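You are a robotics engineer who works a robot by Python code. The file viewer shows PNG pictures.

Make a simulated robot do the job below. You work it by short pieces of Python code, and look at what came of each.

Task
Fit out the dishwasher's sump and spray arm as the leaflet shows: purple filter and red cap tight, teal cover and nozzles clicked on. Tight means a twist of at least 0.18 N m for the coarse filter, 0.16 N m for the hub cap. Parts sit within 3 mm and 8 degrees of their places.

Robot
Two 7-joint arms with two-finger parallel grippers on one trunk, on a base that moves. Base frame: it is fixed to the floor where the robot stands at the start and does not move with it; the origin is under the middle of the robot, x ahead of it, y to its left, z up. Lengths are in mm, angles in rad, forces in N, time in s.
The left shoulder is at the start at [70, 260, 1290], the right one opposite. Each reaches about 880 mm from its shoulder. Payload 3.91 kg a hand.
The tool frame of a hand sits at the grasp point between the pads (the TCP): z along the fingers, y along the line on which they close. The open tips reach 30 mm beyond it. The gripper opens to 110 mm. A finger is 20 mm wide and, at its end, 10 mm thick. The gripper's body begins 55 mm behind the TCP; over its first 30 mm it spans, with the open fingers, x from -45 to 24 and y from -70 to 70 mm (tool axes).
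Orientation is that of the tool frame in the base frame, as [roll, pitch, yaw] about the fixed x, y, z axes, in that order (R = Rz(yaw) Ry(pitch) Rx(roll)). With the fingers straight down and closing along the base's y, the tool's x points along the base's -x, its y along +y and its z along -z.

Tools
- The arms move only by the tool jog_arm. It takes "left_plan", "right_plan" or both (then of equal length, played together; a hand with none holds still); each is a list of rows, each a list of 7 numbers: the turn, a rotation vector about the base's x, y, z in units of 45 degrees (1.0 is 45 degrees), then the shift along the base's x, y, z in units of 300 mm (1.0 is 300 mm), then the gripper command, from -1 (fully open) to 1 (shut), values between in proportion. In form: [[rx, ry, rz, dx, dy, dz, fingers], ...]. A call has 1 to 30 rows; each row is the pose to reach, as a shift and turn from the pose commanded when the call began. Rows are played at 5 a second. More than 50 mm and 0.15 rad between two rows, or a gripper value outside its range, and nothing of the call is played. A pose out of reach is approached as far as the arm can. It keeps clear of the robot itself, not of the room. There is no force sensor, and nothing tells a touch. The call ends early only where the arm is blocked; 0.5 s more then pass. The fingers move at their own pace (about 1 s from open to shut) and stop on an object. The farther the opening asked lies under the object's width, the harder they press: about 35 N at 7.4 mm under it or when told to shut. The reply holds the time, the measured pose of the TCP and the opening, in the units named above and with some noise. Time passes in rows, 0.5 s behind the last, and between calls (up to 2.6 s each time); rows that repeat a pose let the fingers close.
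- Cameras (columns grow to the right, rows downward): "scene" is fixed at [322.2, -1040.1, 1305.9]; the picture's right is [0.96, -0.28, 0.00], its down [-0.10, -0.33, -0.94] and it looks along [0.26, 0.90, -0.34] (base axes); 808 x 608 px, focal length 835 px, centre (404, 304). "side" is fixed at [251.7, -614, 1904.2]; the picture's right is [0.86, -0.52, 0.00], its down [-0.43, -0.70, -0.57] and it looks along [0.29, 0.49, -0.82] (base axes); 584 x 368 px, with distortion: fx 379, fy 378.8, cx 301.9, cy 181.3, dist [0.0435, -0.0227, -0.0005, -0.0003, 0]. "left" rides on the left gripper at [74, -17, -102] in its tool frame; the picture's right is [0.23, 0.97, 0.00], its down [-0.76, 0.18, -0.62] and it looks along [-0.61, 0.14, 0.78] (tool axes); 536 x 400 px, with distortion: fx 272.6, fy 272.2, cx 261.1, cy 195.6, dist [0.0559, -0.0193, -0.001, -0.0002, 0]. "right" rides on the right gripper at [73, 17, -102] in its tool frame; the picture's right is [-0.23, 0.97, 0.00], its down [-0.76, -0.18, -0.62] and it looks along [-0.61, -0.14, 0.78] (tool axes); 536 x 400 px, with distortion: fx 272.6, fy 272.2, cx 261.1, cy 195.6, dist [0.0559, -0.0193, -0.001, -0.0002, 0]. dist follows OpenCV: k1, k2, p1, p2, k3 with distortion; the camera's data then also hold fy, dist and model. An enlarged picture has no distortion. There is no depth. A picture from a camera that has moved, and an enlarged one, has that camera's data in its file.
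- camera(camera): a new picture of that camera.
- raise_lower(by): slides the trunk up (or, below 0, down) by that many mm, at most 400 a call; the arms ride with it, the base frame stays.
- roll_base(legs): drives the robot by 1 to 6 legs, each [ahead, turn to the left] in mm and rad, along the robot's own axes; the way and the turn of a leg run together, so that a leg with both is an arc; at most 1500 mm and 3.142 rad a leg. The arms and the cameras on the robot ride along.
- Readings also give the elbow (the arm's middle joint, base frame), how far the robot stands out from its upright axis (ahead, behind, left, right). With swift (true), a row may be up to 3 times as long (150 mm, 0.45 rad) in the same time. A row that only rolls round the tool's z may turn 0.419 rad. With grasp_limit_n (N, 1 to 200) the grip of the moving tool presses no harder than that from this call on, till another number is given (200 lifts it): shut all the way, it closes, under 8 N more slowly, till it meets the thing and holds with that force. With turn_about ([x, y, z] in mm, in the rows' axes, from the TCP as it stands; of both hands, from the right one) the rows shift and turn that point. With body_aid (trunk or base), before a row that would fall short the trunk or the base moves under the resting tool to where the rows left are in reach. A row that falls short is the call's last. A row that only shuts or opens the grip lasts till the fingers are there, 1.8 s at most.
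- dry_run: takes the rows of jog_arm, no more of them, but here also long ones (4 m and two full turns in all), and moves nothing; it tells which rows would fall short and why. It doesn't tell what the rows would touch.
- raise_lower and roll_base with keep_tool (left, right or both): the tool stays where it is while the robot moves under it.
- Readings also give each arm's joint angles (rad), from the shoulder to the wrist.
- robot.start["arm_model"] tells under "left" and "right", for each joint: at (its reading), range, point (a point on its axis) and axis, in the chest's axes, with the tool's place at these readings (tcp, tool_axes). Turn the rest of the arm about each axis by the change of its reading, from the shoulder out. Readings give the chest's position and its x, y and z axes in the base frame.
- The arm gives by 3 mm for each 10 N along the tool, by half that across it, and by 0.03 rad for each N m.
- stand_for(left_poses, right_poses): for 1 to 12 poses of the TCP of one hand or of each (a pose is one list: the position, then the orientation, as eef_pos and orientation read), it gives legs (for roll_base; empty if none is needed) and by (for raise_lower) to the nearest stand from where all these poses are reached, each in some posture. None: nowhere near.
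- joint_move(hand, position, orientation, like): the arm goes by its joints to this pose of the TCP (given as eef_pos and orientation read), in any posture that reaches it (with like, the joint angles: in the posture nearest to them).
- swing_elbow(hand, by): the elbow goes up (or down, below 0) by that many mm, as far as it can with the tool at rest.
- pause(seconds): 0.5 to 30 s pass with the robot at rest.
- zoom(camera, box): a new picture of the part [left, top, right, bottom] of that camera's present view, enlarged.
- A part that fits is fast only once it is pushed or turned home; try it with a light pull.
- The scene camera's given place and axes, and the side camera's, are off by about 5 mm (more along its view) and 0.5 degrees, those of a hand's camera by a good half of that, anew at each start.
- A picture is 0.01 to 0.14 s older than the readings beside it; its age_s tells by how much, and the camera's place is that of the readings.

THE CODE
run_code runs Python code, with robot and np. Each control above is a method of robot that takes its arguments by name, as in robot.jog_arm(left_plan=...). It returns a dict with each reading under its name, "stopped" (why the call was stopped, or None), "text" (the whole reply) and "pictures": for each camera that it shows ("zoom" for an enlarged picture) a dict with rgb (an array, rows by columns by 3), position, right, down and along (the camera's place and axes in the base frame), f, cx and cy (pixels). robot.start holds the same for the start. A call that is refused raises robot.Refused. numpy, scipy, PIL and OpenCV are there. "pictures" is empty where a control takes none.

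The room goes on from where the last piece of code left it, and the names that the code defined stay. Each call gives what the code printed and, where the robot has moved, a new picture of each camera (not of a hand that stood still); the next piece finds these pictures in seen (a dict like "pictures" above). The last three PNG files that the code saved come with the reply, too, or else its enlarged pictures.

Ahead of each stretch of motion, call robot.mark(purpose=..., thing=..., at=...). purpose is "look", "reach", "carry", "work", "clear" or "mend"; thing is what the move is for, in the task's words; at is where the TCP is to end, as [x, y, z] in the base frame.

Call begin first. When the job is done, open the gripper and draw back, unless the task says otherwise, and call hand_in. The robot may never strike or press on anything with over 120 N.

Request:
begin()

```text
The code runs in /workdir/runs/start0.
time: 0.0
left_eef_pos: [294.5, 116.8, 1234.4]
left_orientation: [-3.14, 0.001, -3.139]
left_gripper_width: 110.2
left_joint angles: [2.368, 0.354, -1.573, 2.477, -1.075, 0.653, -2.417]
left_elbow: [325.3, 360.4, 1552.6]
right_eef_pos: [426.5, -625.2, 1169.9]
right_orientation: [3.141, 0.001, -3.138]
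right_gripper_width: 110.0
right_joint angles: [-0.417, 2.208, 0.065, 1.546, -1.147, 0.585, 1.834]
right_elbow: [189.3, -561.6, 1483.8]
trunk travel left (down, up): [-800.0, 140.0]
robot x, y, heading: [1.1, 2.8, -0.001]
stands out: [473.0, 284.0, 430.0, 695.0]
chest position: [-0.5, -0.7, 1292.1]
chest axes: [[1.0, 0.0, -0.0001], [0.0, 1.0, 0.0002], [0.0001, -0.0002, 1.0]]
at 0 s; pictures: scene, right, left, side
```

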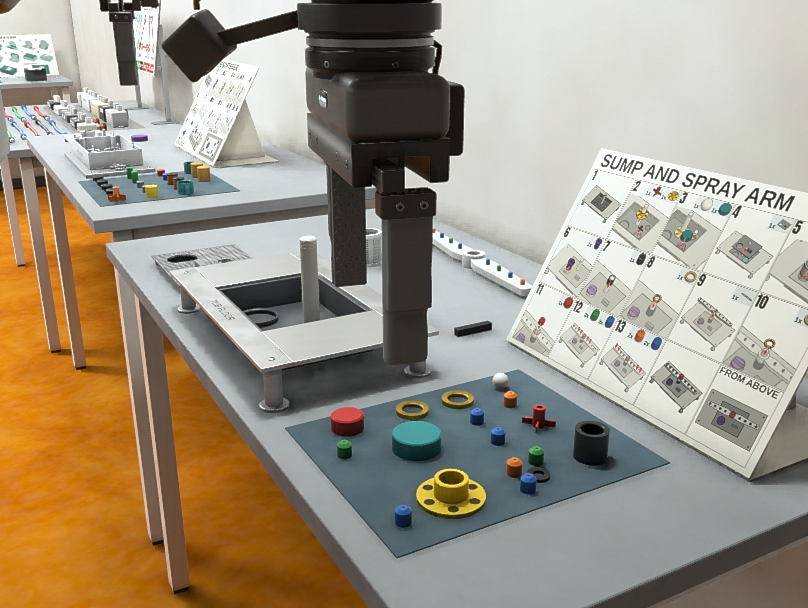

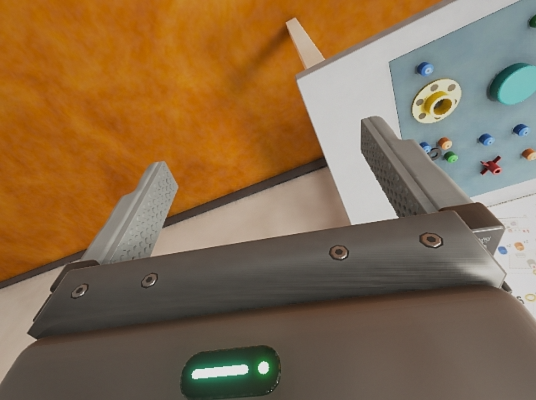

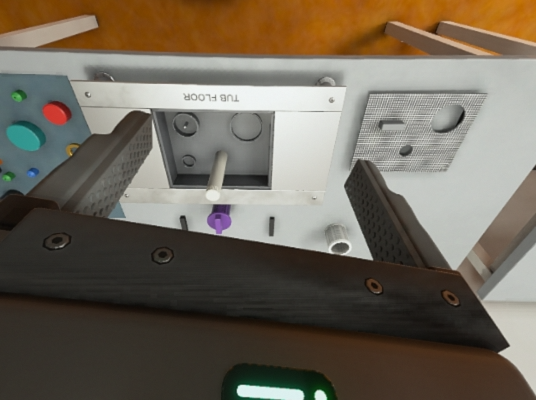

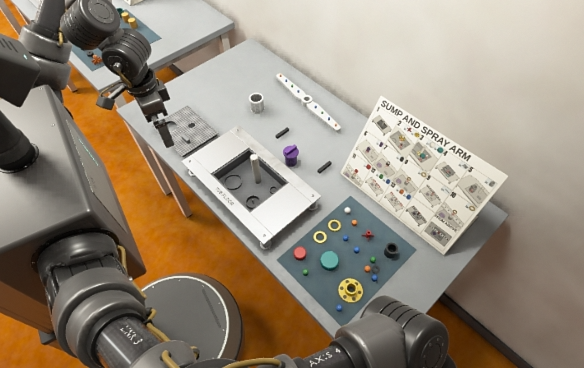

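```python
from PIL import Image
import cv2, pickle
def save(p, name, scale=1):
    im = Image.fromarray(p['rgb'] if isinstance(p,dict) else p)
    if scale!=1: im = im.resize((int(im.width*scale), int(im.height*scale)), Image.LANCZOS)
    im.save(name)
print(robot.start.keys())
for k,v in robot.start['pictures'].items():
    print(k, {a:b for a,b in v.items() if a!='rgb'})
r = robot.zoom(camera='scene', box=[500,140,808,490])
print(r['text'])
z=r['pictures']['zoom']; print(z['rgb'].shape, {a:b for a,b in z.items() if a!='rgb'})
save(z,'z0.png')
print(robot.start['arm_model'])
```

```text
dict_keys(['stopped', 'text', 'time', 'left_eef_pos', 'left_orientation', 'left_gripper_width', 'left_joint angles', 'left_elbow', 'right_eef_pos', 'right_orientation', 'right_gripper_width', 'right_joint angles', 'right_elbow', 'trunk travel left (down, up)', 'robot x, y, heading', 'stands out', 'chest position', 'chest axes', 'pictures', 'arm_model'])
scene {'position': array([  322.2, -1040.1,  1305.9]), 'right': array([ 0.9606, -0.2781,  0.    ]), 'down': array([-0.0951, -0.3285, -0.9397]), 'along': array([ 0.2613,  0.9027, -0.3419]), 'f': 835.2, 'cx': 404.0, 'cy': 304.0, 'age_s': 0.053}
right {'position': array([ 351.1, -607.8, 1270.8]), 'right': array([0.2263, 0.9741, 0.001 ]), 'down': array([ 0.7624, -0.1778,  0.6221]), 'along': array([ 0.6062, -0.1402, -0.7829]), 'f': 272.6, 'cx': 261.1, 'cy': 195.6, 'fy': 272.2, 'dist': array([ 0.0559, -0.0193, -0.001 , -0.0002,  0.    ]), 'model': 'radial', 'age_s': 0.032}
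left {'position': array([ 221.5,  100. , 1335.2]), 'right': array([-2.282e-01,  9.736e-01, -4.000e-04]), 'down': array([0.7608, 0.1785, 0.6239]), 'along': array([ 0.6075,  0.1421, -0.7815]), 'f': 272.6, 'cx': 261.1, 'cy': 195.6, 'fy': 272.2, 'dist': array([ 0.0559, -0.0193, -0.001 , -0.0002,  0.    ]), 'model': 'radial', 'age_s': 0.049}
side {'position': array([ 251.7, -614. , 1904.2]), 'right': array([ 0.8555, -0.5179,  0.    ]), 'down': array([-0.4262, -0.7041, -0.5679]), 'along': array([ 0.2941,  0.4858, -0.8231]), 'f': 379.0, 'cx': 301.9, 'cy': 181.3, 'fy': 378.8, 'dist': array([ 0.0435, -0.0227, -0.0005, -0.0003,  0.    ]), 'model': 'radial', 'age_s': 0.049}
1.74 times; it has an f, cx and cy of its own
(608, 808, 3) {'position': array([  322.2, -1040.1,  1305.9]), 'right': array([ 0.9606, -0.2781,  0.    ]), 'down': array([-0.0951, -0.3285, -0.9397]), 'along': array([ 0.2613,  0.9027, -0.3419]), 'f': 1450.9, 'cx': 106.2, 'cy': 284.9, 'age_s': 0.053}
{'left': {'at': [2.36911, 0.35378, -1.57237, 2.4761, -1.07547, 0.65363, -2.41746], 'range': [[-1.15192, 2.96706], [-0.40143, 2.56563], [-2.56563, 2.56563], [0.03491, 2.51327], [-1.46608, 1.46608], [-2.00713, 2.00713], [-3.00197, 3.00197]], 'point': [[69.8, 188.0, -2.0], [69.8, 260.4, -2.0], [144.1, 299.7, 74.3], [325.1, 362.4, 259.9], [258.8, 148.5, 191.6], [294.2, 117.2, 130.1], [294.2, 117.1, 75.1]], 'axis': [[0.0, -1.0, 0.0002], [-0.7162, 0.0001, 0.6979], [-0.6546, -0.3466, -0.6718], [0.7158, 0.0013, -0.6983], [-0.5953, 0.5239, -0.6093], [0.6614, 0.7501, -0.0012], [-0.0003, 0.0019, 1.0]], 'slides': [False, False, False, False, False, False, False], 'tcp': [294.3, 116.9, -59.9], 'tool_axes': [[-1.0, -0.0015, -0.0003], [-0.0015, 1.0, -0.0019], [0.0003, -0.0019, -1.0]]}, 'right': {'at': [-0.41696, 2.20784, 0.0651, 1.54619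, -1.14703, 0.58521, 1.83417], 'range': [[-1.15192, 2.96706], [-0.40143, 2.56563], [-2.56563, 2.56563], [0.03491, 2.51327], [-1.46608, 1.46608], [-2.00713, 2.00713], [-3.00197, 3.00197]], 'point': [[69.8, -187.5, -1.9], [69.8, -259.9, -1.9], [97.2, -351.2, 59.9], [189.9, -562.9, 192.9], [414.6, -583.4, 130.5], [425.8, -624.8, 65.9], [425.8, -624.8, 10.9]], 'axis': [[0.0, -1.0, 0.0002], [-0.9144, 0.0001, 0.4048], [0.2408, -0.8038, 0.544], [0.2653, 0.5937, 0.7597], [0.2178, -0.8045, 0.5526], [0.9653, 0.2613, -0.0001], [0.0, -0.0002, -1.0]], 'slides': [False, False, False, False, False, False, False], 'tcp': [425.8, -624.8, -124.1], 'tool_axes': [[-1.0, -0.001, 0.0], [-0.001, 1.0, -0.0002], [0.0, -0.0002, -1.0]]}}
at 0 s; pictures: z0.png
```

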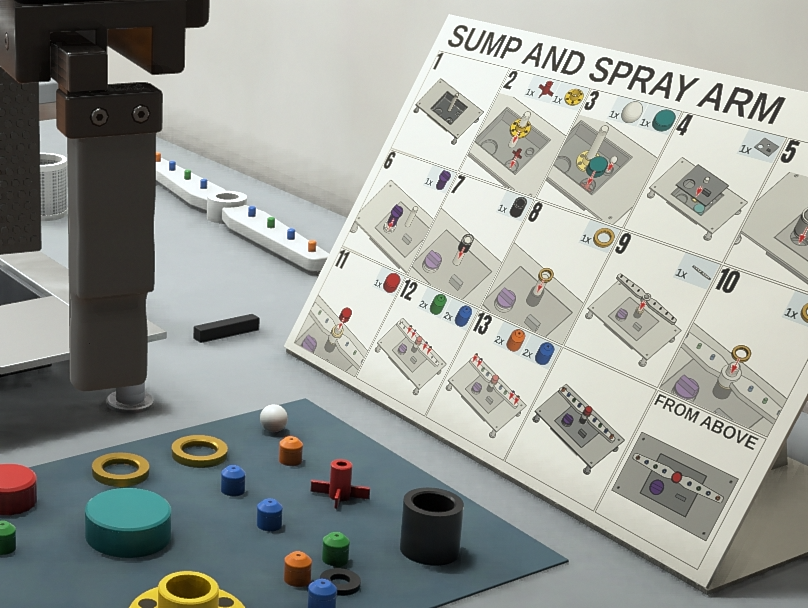

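```python
def Z(cam, box, name, scale=1):
    r = robot.zoom(camera=cam, box=box)
    z=r['pictures']['zoom']; save(z,name,scale); return z
Z('scene',[570,160,705,262],'z1.png',1.5)
Z('scene',[673,180,808,282],'z2.png',1.5)
Z('scene',[535,215,670,317],'z3.png',1.5)
```

```text
at 0 s; pictures: z1.png, z2.png, z3.png
```

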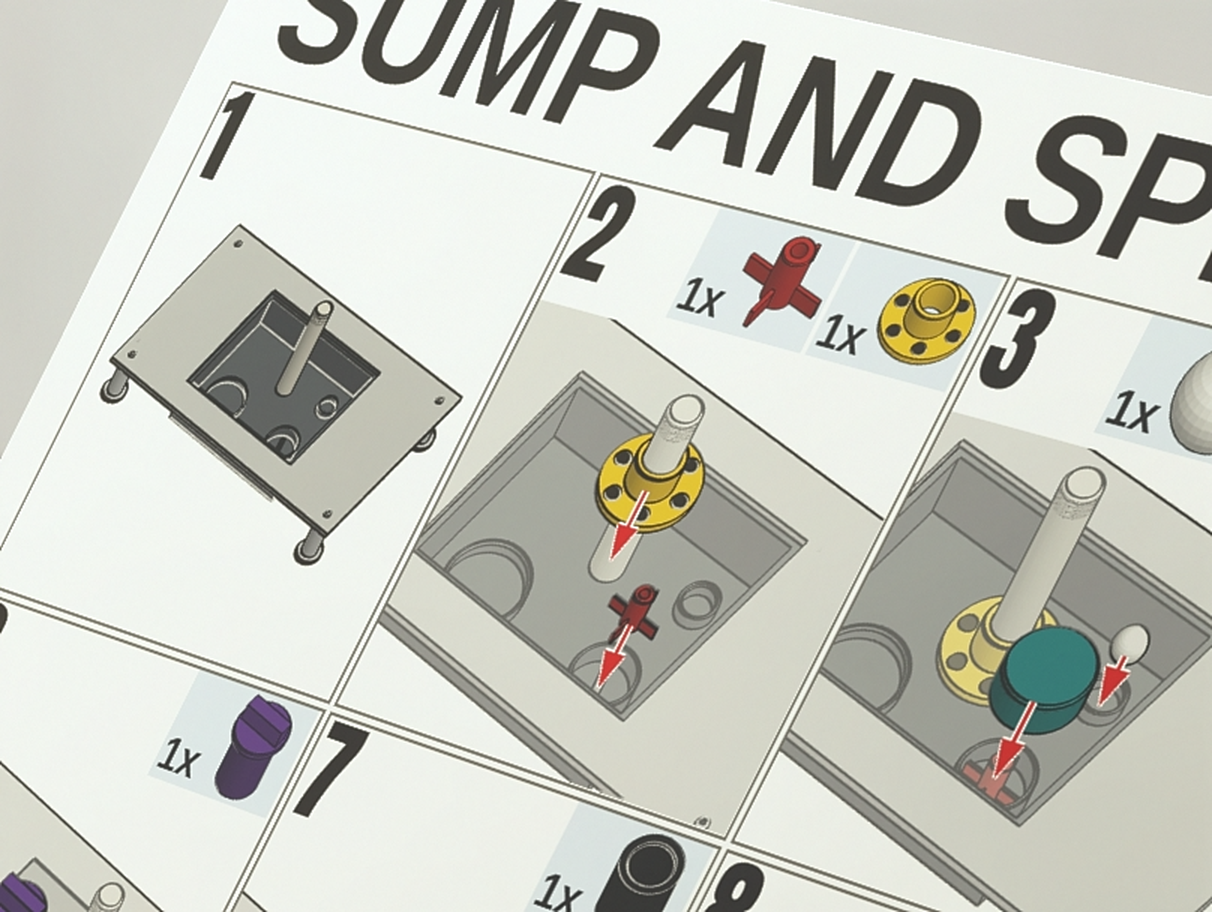

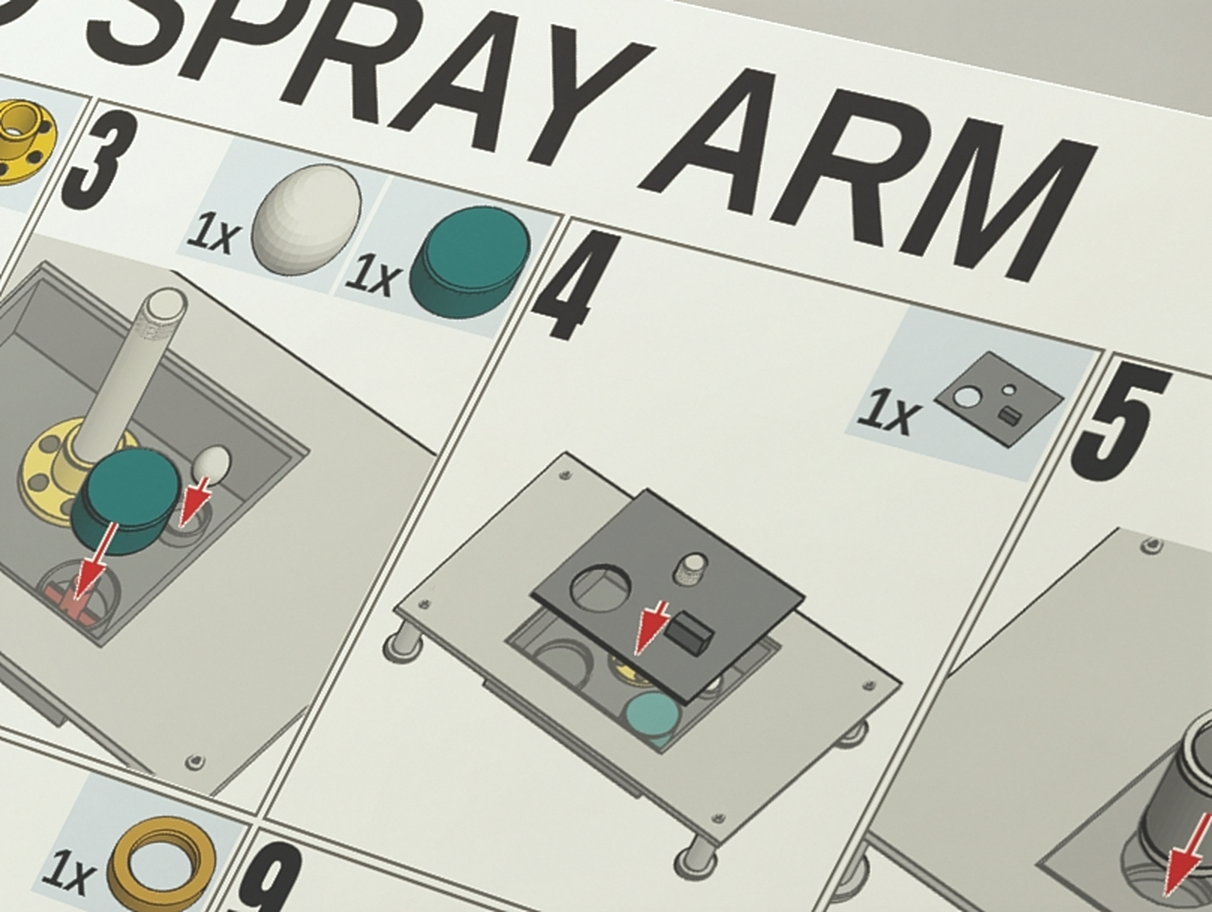

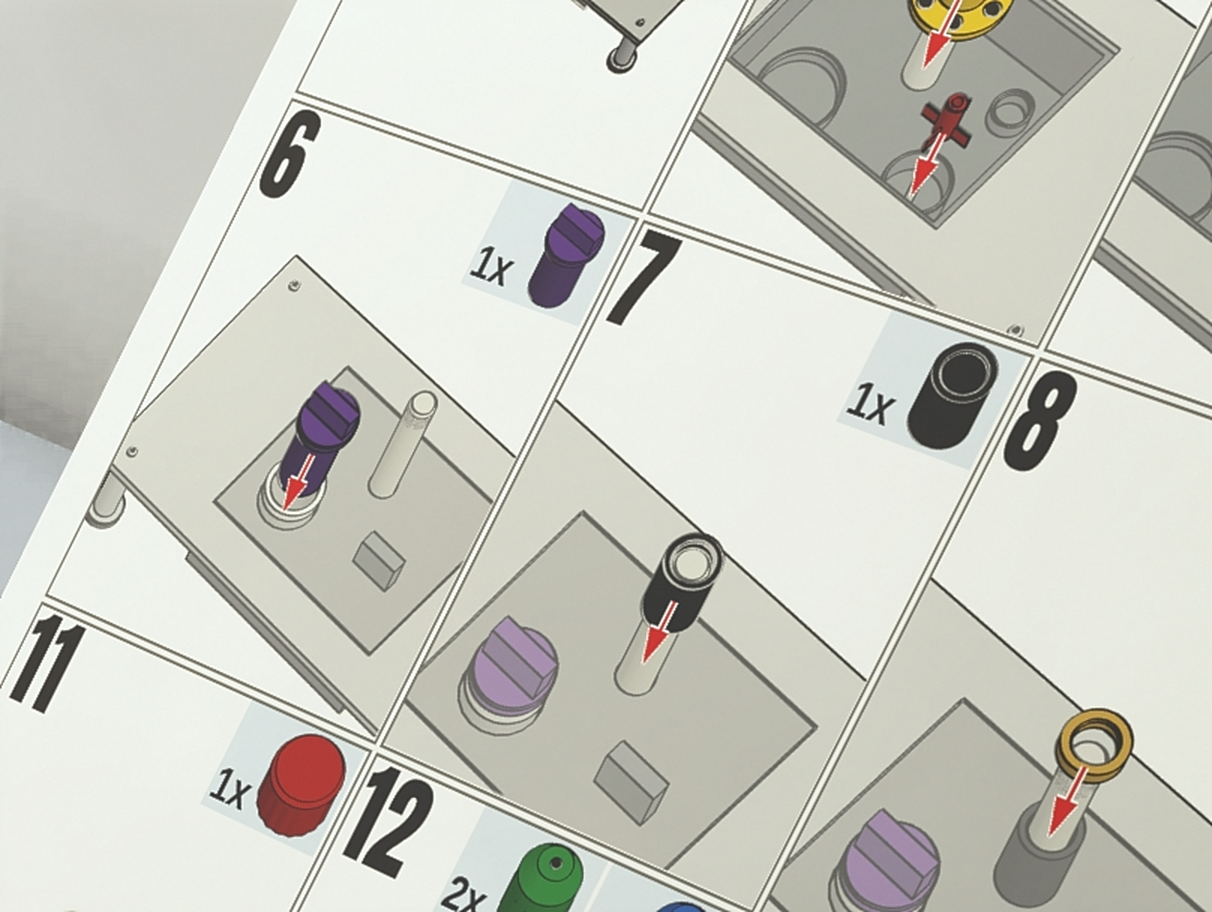

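```python
Z('scene',[660,260,808,372],'z1.png',1.5)
Z('scene',[520,280,675,396],'z2.png',1.5)
Z('scene',[640,345,795,465],'z3.png',1.5)
```

```text
at 0 s; pictures: z1.png, z2.png, z3.png
```

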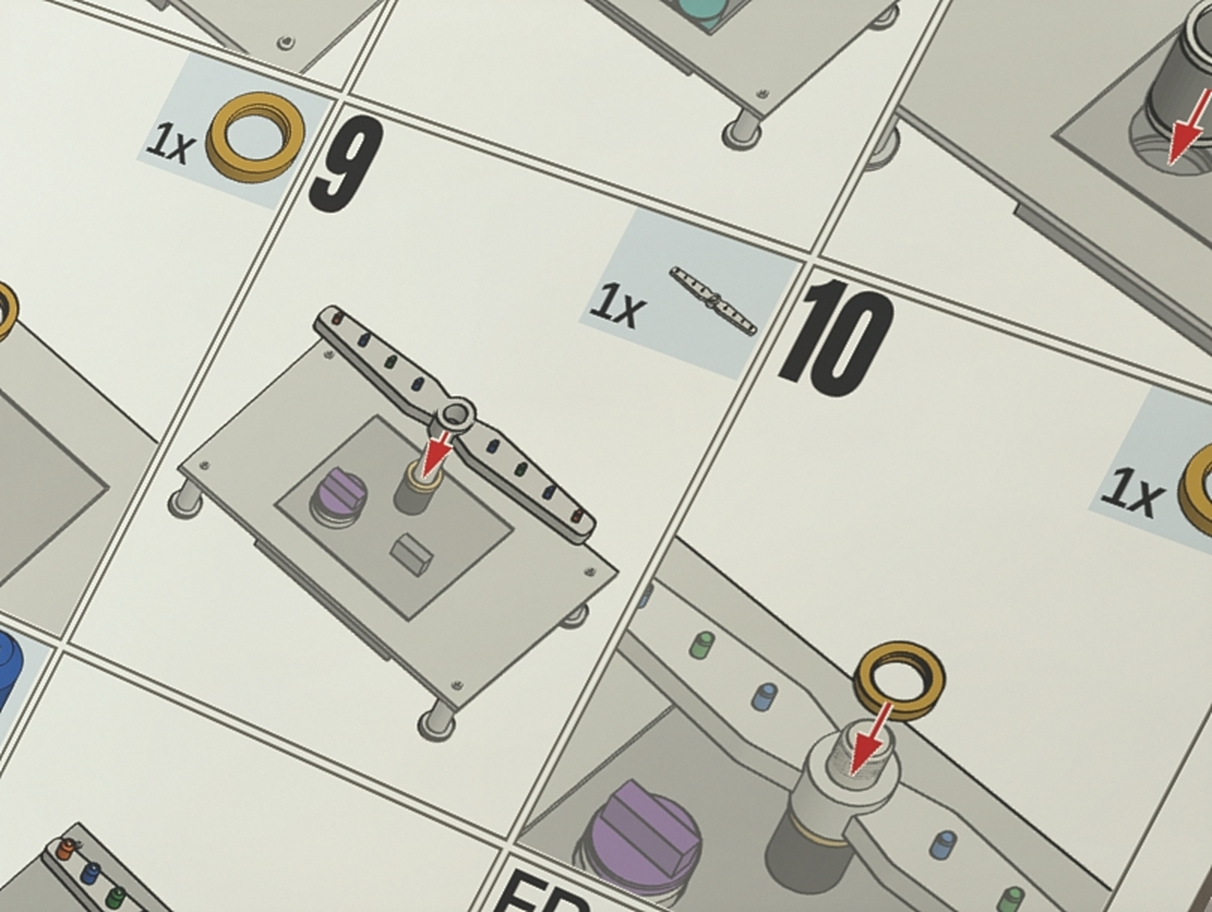

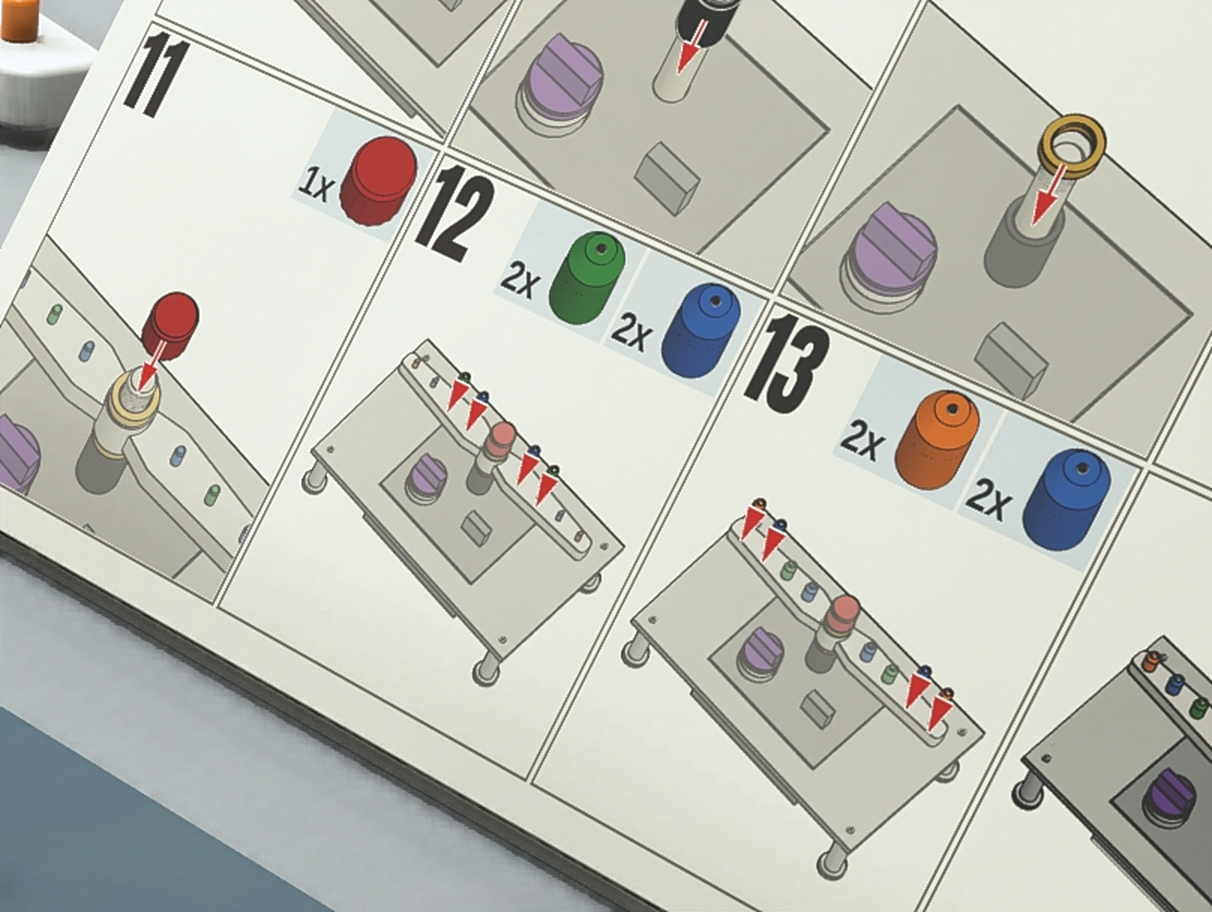

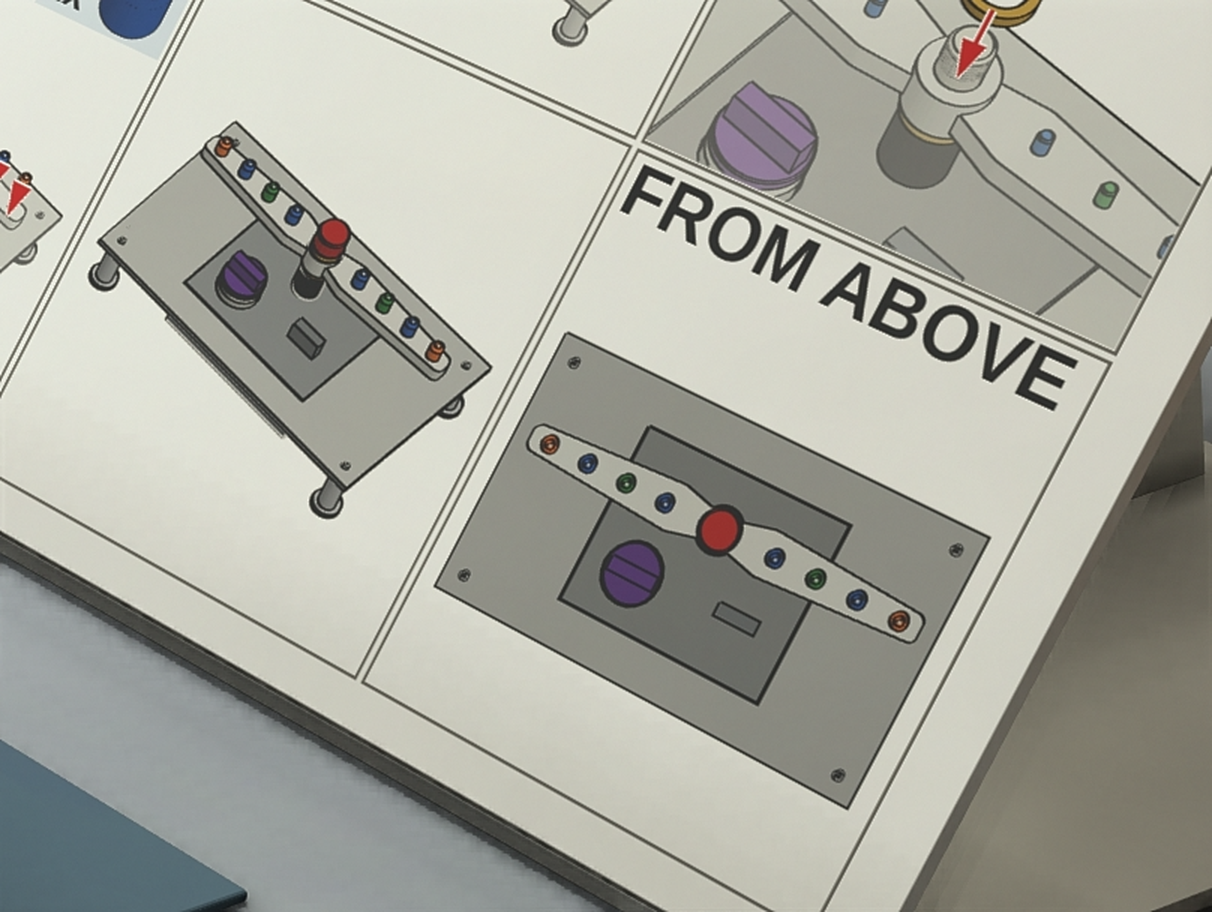

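```python
Z('side',[335,90,515,260],'z1.png',2)
Z('side',[160,60,360,255],'z2.png',2)
Z('side',[270,185,430,330],'z3.png',2)
```

```text
at 0 s; pictures: z1.png, z2.png, z3.png
```

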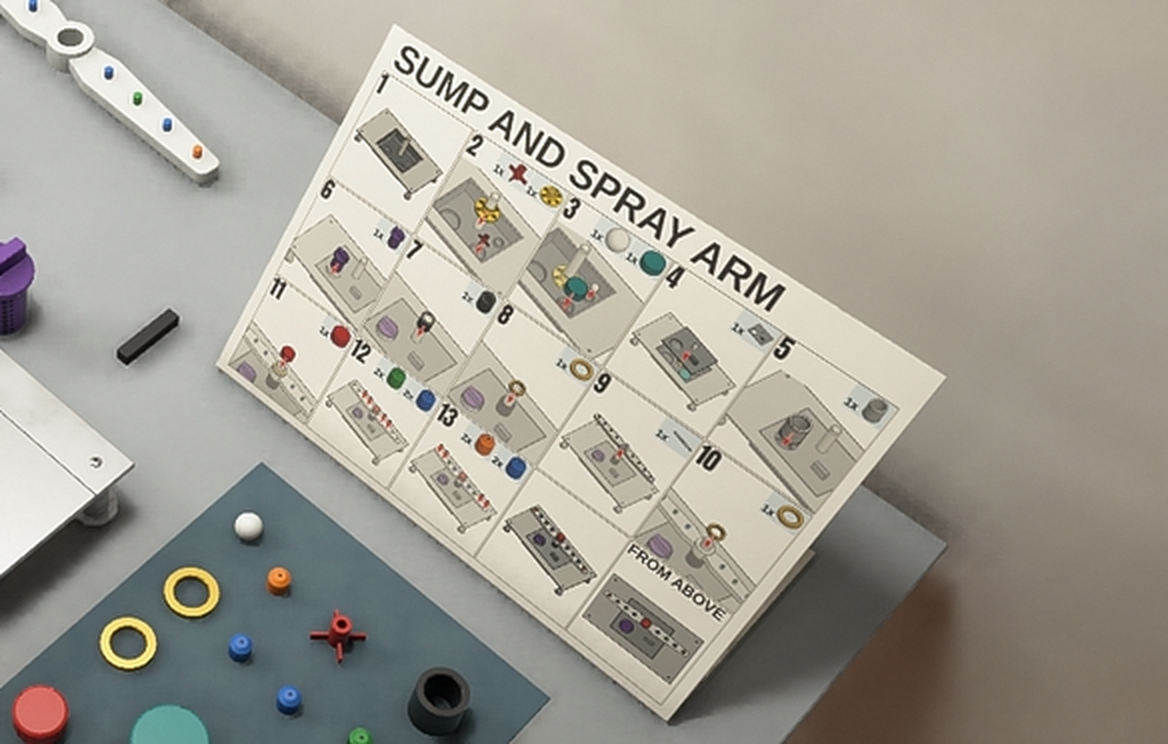

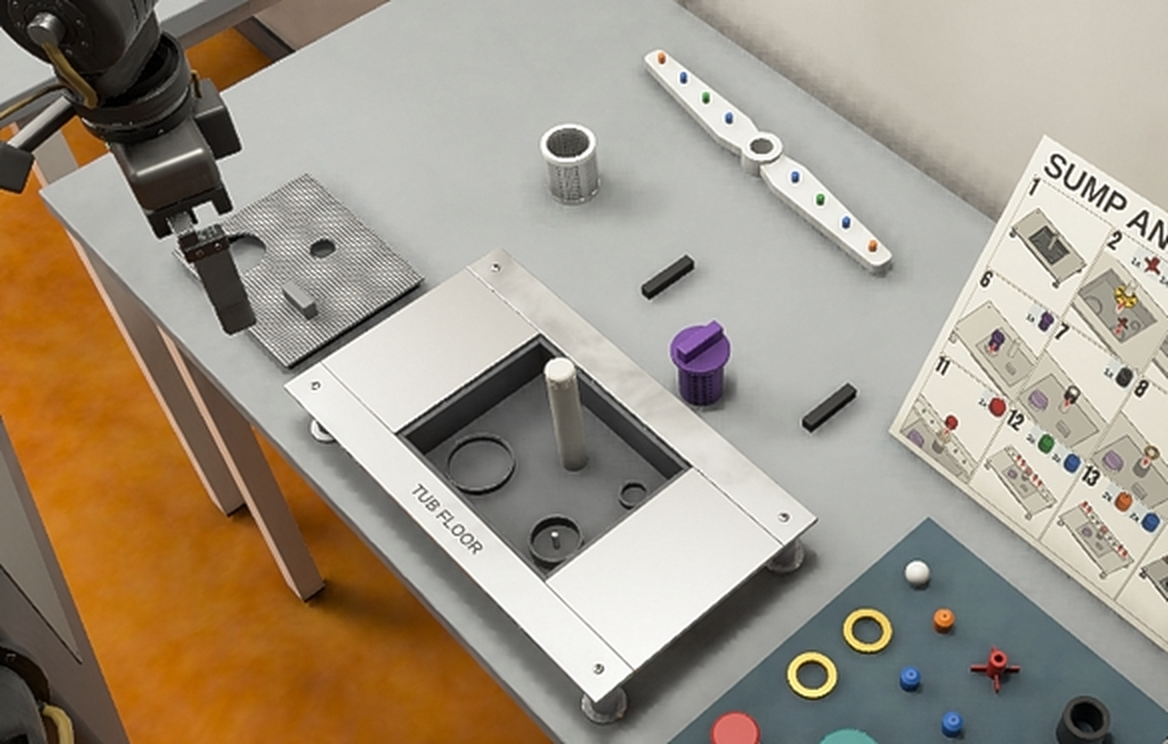

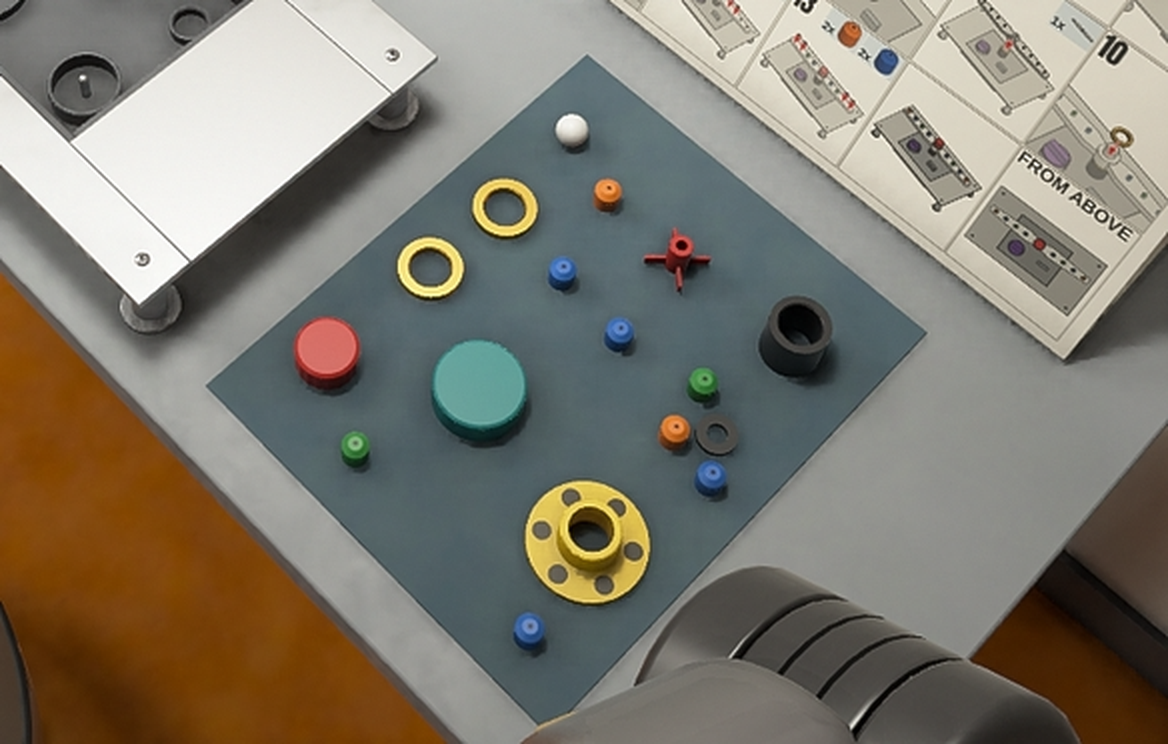

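```python
A=Z('scene',[275,360,475,510],'z1.png',1.5)
B=Z('scene',[440,360,640,510],'z2.png',1.5)
C=Z('scene',[195,215,395,365],'z3.png',1.5)
```

```text
at 0 s; pictures: z1.png, z2.png, z3.png
```

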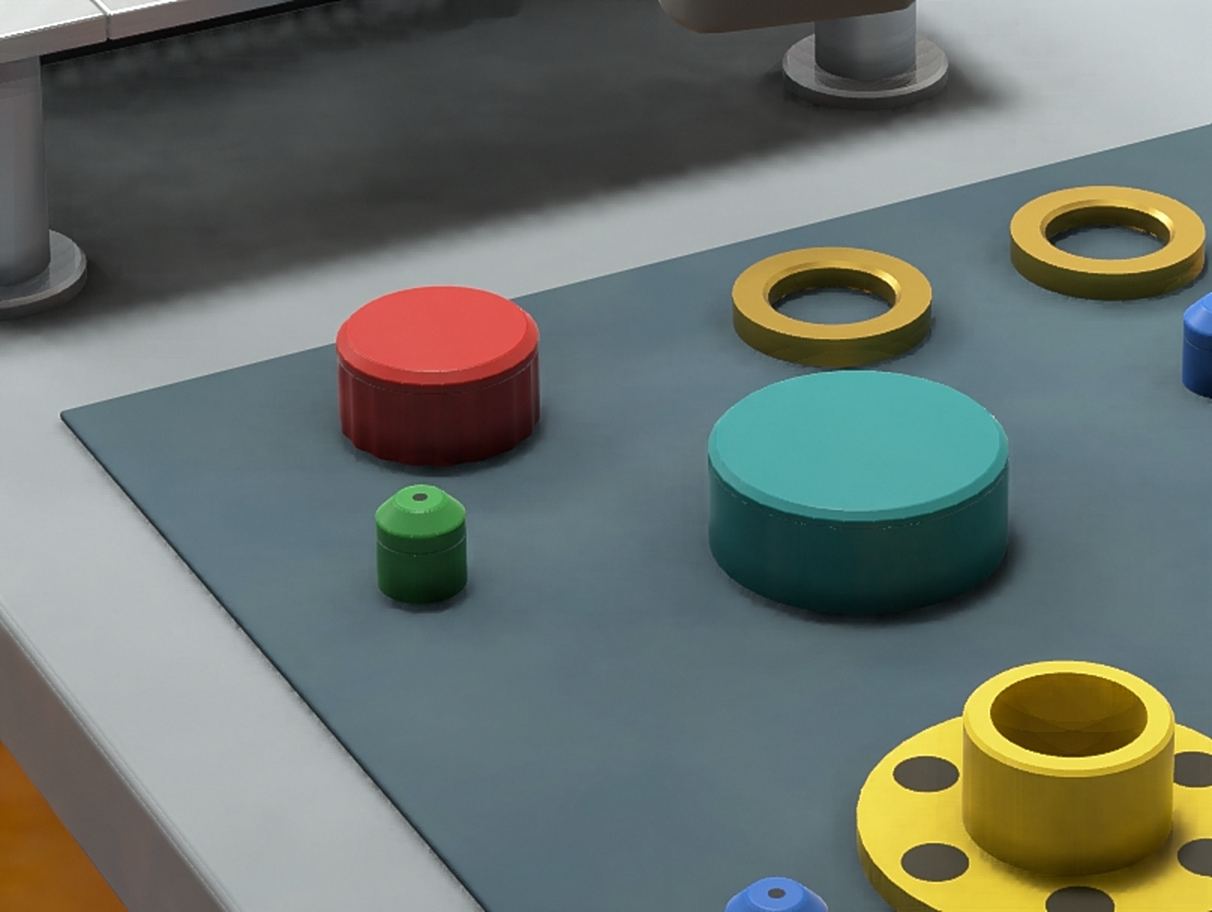

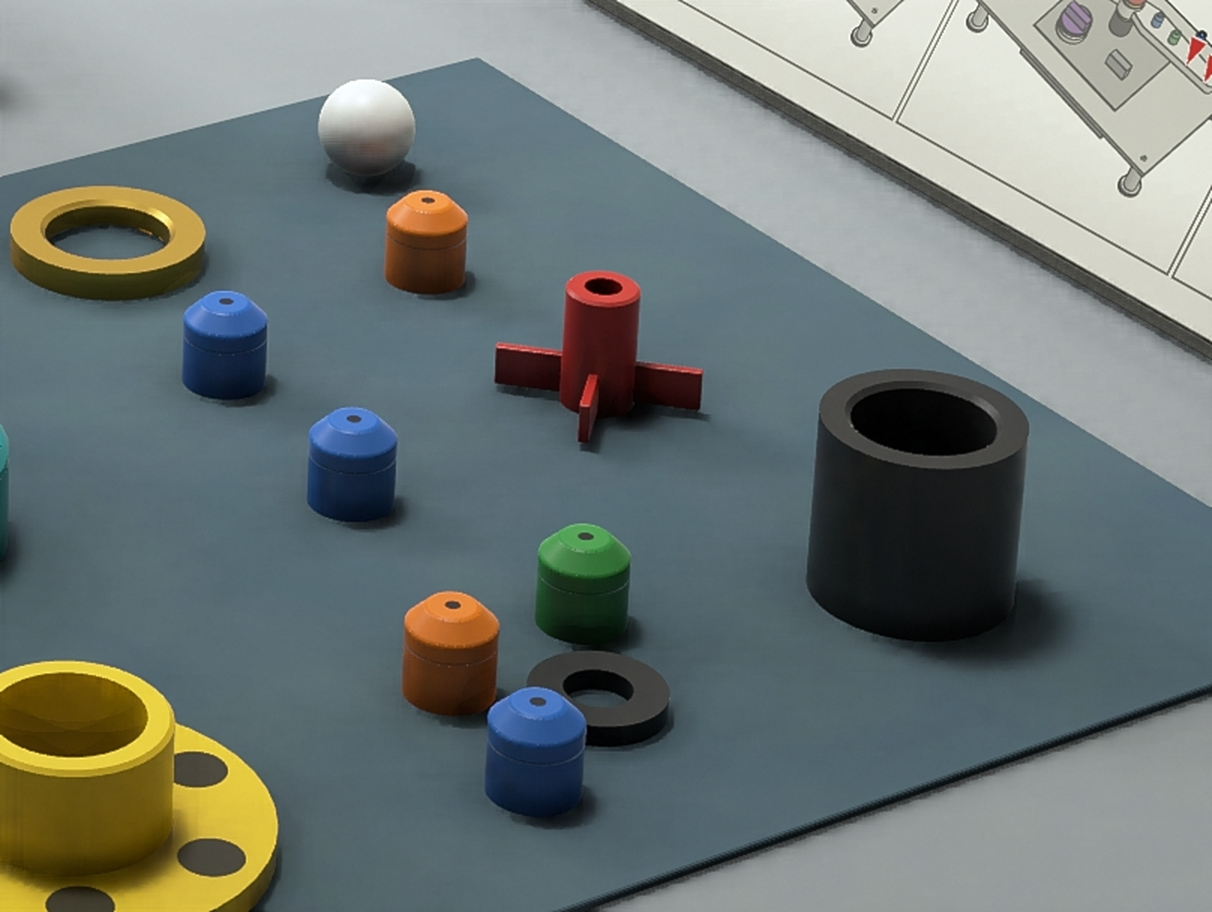

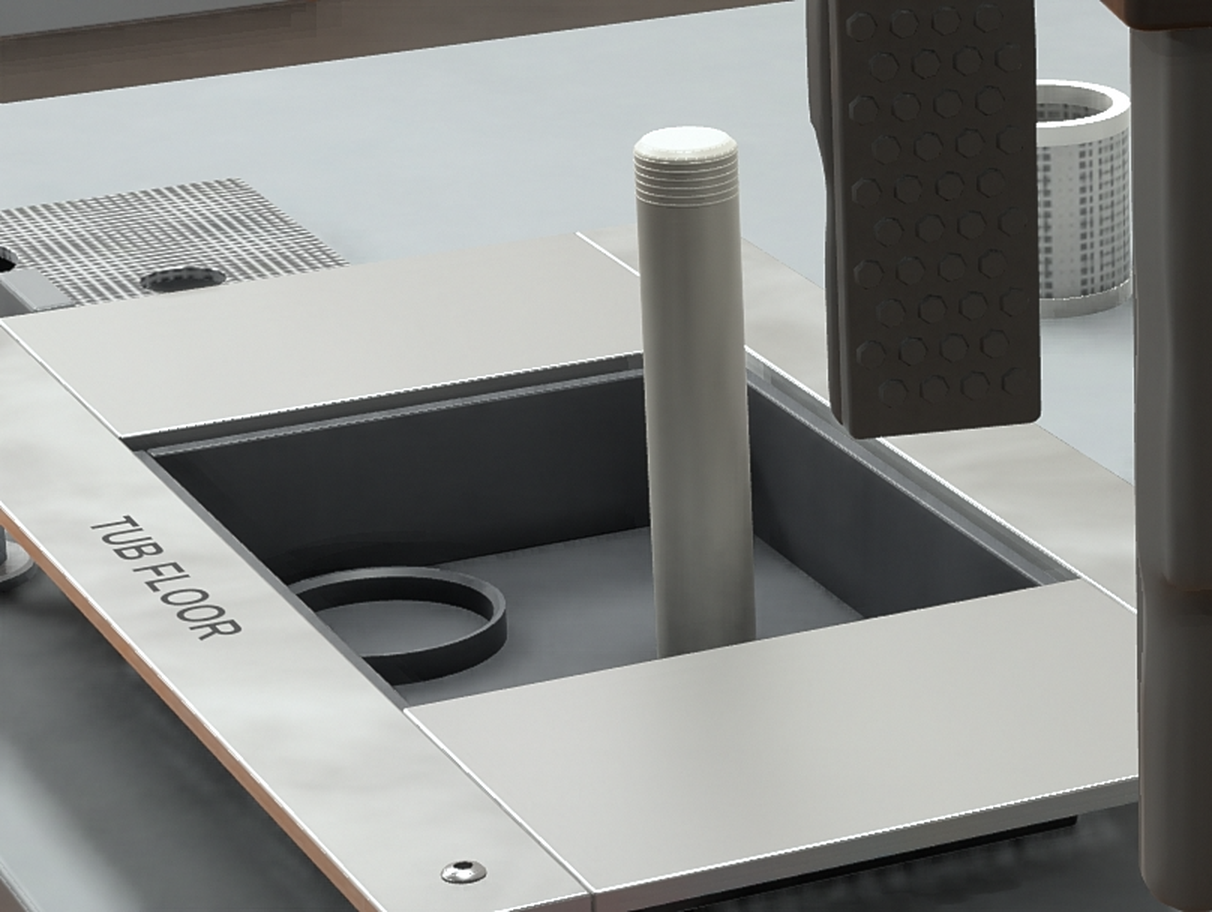

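```python
D=Z('side',[205,145,302,215],'z1.png',2)
E=Z('left',[145,100,295,240],'z2.png',2)
F=Z('left',[320,70,520,270],'z3.png',2)
```

```text
at 0 s; pictures: z1.png, z2.png, z3.png
```

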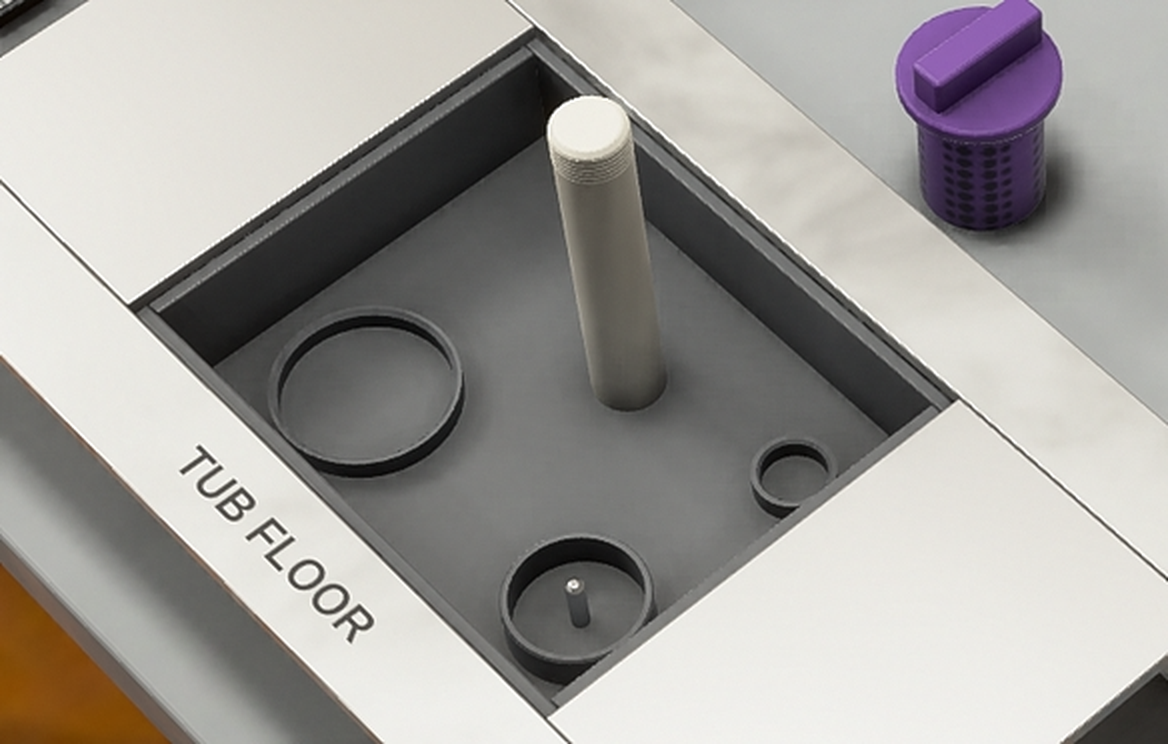

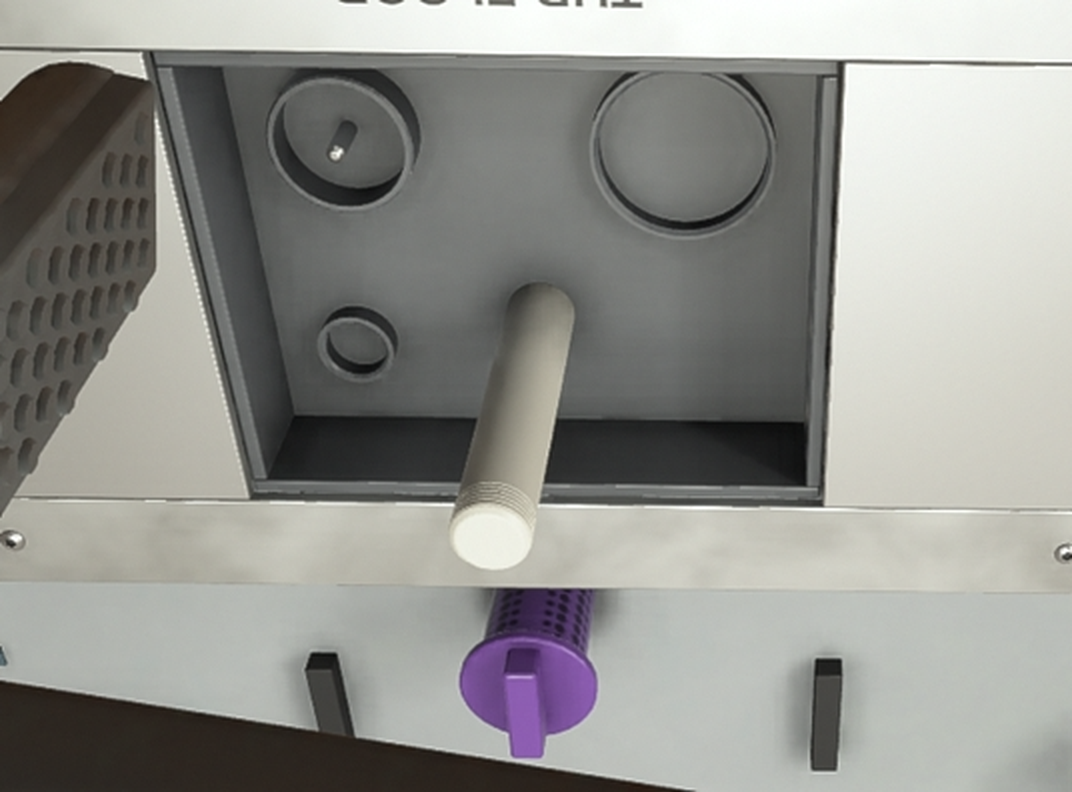

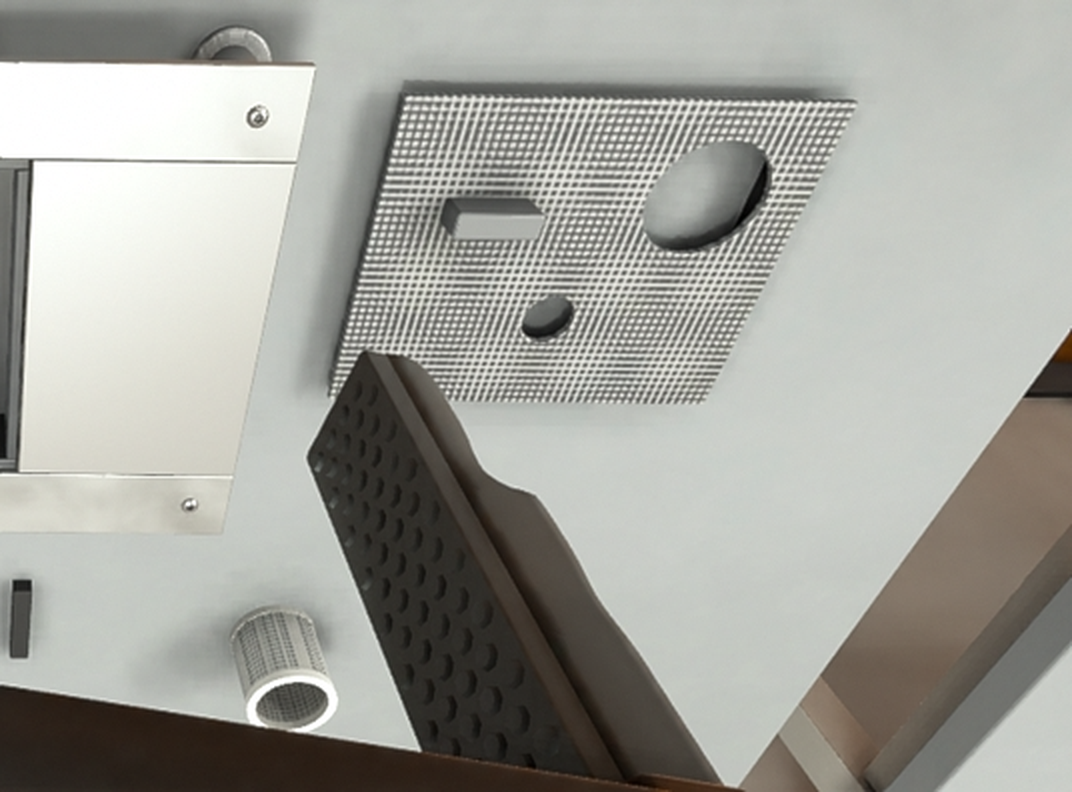

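```python
from scipy.spatial.transform import Rotation as Rot
from scipy.optimize import least_squares
np.set_printoptions(precision=2, suppress=True, linewidth=160)
def camR(p):
    R=np.array([p['right'],p['down'],p['along']],float).T
    u,s,vt=np.linalg.svd(R); return u@vt
def ray(p,u,v):
    fy=p.get('fy',p['f'])
    if 'dist' in p and p['dist'] is not None:
        K=np.array([[p['f'],0,p['cx']],[0,fy,p['cy']],[0,0,1]])
        x,y=cv2.undistortPoints(np.array([[[u,v]]],float),K,np.array(p['dist'],float)).ravel()
    else: x,y=(u-p['cx'])/p['f'],(v-p['cy'])/fy
    d=camR(p)@np.array([x,y,1.]); return np.array(p['position'],float), d/np.linalg.norm(d)
def proj(p,X):
    X=np.atleast_2d(np.array(X,float)); c=(X-p['position'])@camR(p)
    x,y=c[:,0]/c[:,2],c[:,1]/c[:,2]
    if 'dist' in p and p['dist'] is not None:
        k1,k2,p1,p2,k3=p['dist']; r2=x*x+y*y; f=1+k1*r2+k2*r2**2+k3*r2**3
        x,y=x*f+2*p1*x*y+p2*(r2+2*x*x), y*f+p1*(r2+2*y*y)+2*p2*x*y
    return np.stack([x*p['f']+p['cx'], y*p.get('fy',p['f'])+p['cy']],1)
def tri(*rays):
    M=np.zeros((3,3));b=np.zeros(3)
    for o,d in rays:
        P=np.eye(3)-np.outer(d,d); M+=P; b+=P@o
    X=np.linalg.solve(M,b)
    return X,[round(float(np.linalg.norm(np.cross(X-o,d))),1) for o,d in rays]
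def onz(r,z):
    o,d=r; return o+d*(z-o[2])/d[2]
G=Z('side',[270,185,430,330],'g.png',2)
H=Z('side',[160,60,360,255],'h.png',2)
def rr(p,u,v,s): return ray(p,u/s,v/s)
print('pipe top',tri(rr(C,686,144,1.5),rr(D,589,124,2),rr(E,491,537,2)))
print('shaft top',tri(rr(D,574,585,2),rr(E,336,153,2)))
print('shaft base',tri(rr(D,581,621,2),rr(E,348,128,2)))
print('ballseat',tri(rr(D,793,472,2),rr(E,357,345,2)))
print('pump rim',tri(rr(D,577,599,2),rr(E,342,142,2)))
print('filter ring',tri(rr(D,365,386,2),rr(E,683,152,2)))
print('c1 near-left',tri(rr(C,120,437,1.5),rr(D,129,304,2),rr(E,845,62,2)))
print('c2 near-right',tri(rr(C,405,709,1.5),rr(D,549,717,2),rr(E,146,52,2)))
print('c3 far-right',tri(rr(C,1080,579,1.5),rr(D,959,401,2),rr(E,249,497,2)))
print('c4 far-left',tri(rr(D,534,27,2),rr(E,824,505,2)))
print('purple top',tri(rr(D,978,38,2),rr(E,524,715,2)))
for n,(p,u,v),(a,b) in [('red',(A,438,329),(327,346)),('teal',(A,858,441),(479,385)),('g1',(A,420,497),(355,443)),('w1',(A,832,292),(431,266)),('w2',(A,1108,229),(505,206)),('yel',(A,1069,713),(590,529)),
  ('b4',(A,777,893),(530,626)),('ball',(B,367,128),(572,130)),('o1',(B,428,200),(609,187)),('b1',(B,226,301),(563,267)),('b2',(B,353,419),(620,328)),('imp',(B,603,287),(682,245)),('sp',(B,924,418),(801,322)),('g2',(B,585,537),(704,378)),('o2',(B,453,605),(676,427)),('b3',(B,537,702),(713,473)),('matc',(B,478,58),(588,55)),('matc2',(A,61,413),(207,385))]:
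    print(n,tri(rr(p,u,v,1.5),rr(G,a,b,2)))
```

```text
pipe top (array([505.14,  84.23, 990.04]), [3.3, 5.2, 2.6])
shaft top (array([451.67,  14.13, 877.24]), [4.8, 4.8])
shaft base (array([451.75,  13.7 , 857.51]), [5.2, 5.2])
ballseat (array([529.88,  23.32, 865.14]), [4.3, 4.3])
pump rim (array([451.75,  14.26, 868.91]), [4.8, 4.8])
filter ring (array([431.24, 120.66, 866.18]), [5.1, 5.1])
c1 near-left (array([376.57, 157.63, 907.36]), [2.2, 6.2, 4.2])
c2 near-right (array([421.12, -36.38, 904.58]), [3.3, 6.5, 3.7])
c3 far-right (array([575.68,  -3.42, 906.08]), [3.8, 6.2, 3.2])
c4 far-left (array([529.36, 190.93, 908.22]), [4.6, 4.6])
purple top (array([643.31, 103.97, 920.18]), [3.7, 3.7])
red (array([ 490.19, -216.24,  868.51]), [4.2, 4.2])
teal (array([ 551.17, -281.63,  870.14]), [4.6, 4.6])
g1 (array([ 474.21, -273.11,  866.48]), [4.3, 4.3])
w1 (array([ 571.5 , -200.07,  856.66]), [3.9, 3.9])
w2 (array([ 631.4 , -189.83,  856.94]), [4.1, 4.1])
yel (array([ 555.5 , -382.34,  873.94]), [4.5, 4.5])
b4 (array([ 500.48, -406.51,  866.32]), [4.3, 4.3])
ball (array([ 694.64, -169.38,  861.34]), [4.2, 4.2])
o1 (array([ 688.03, -216.11,  867.92]), [4.1, 4.1])
b1 (array([ 634.4 , -245.31,  867.88]), [4.5, 4.5])
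b2 (array([ 640.25, -293.92,  867.49]), [4.4, 4.4])
imp (array([ 698.97, -272.35,  875.02]), [4.0, 4.0])
sp (array([ 723.22, -349.32,  884.19]), [3.8, 3.8])
g2 (array([ 662.9 , -343.39,  867.12]), [4.3, 4.3])
o2 (array([ 631.79, -358.64,  867.55]), [4.4, 4.4])
b3 (array([ 632.97, -390.5 ,  867.6 ]), [4.2, 4.2])
matc (array([ 738.82, -125.58,  852.31]), [4.1, 4.1])
matc2 (array([ 422.9 , -193.76,  849.55]), [3.9, 3.9])
at 0 s; pictures: g.png, h.png
```

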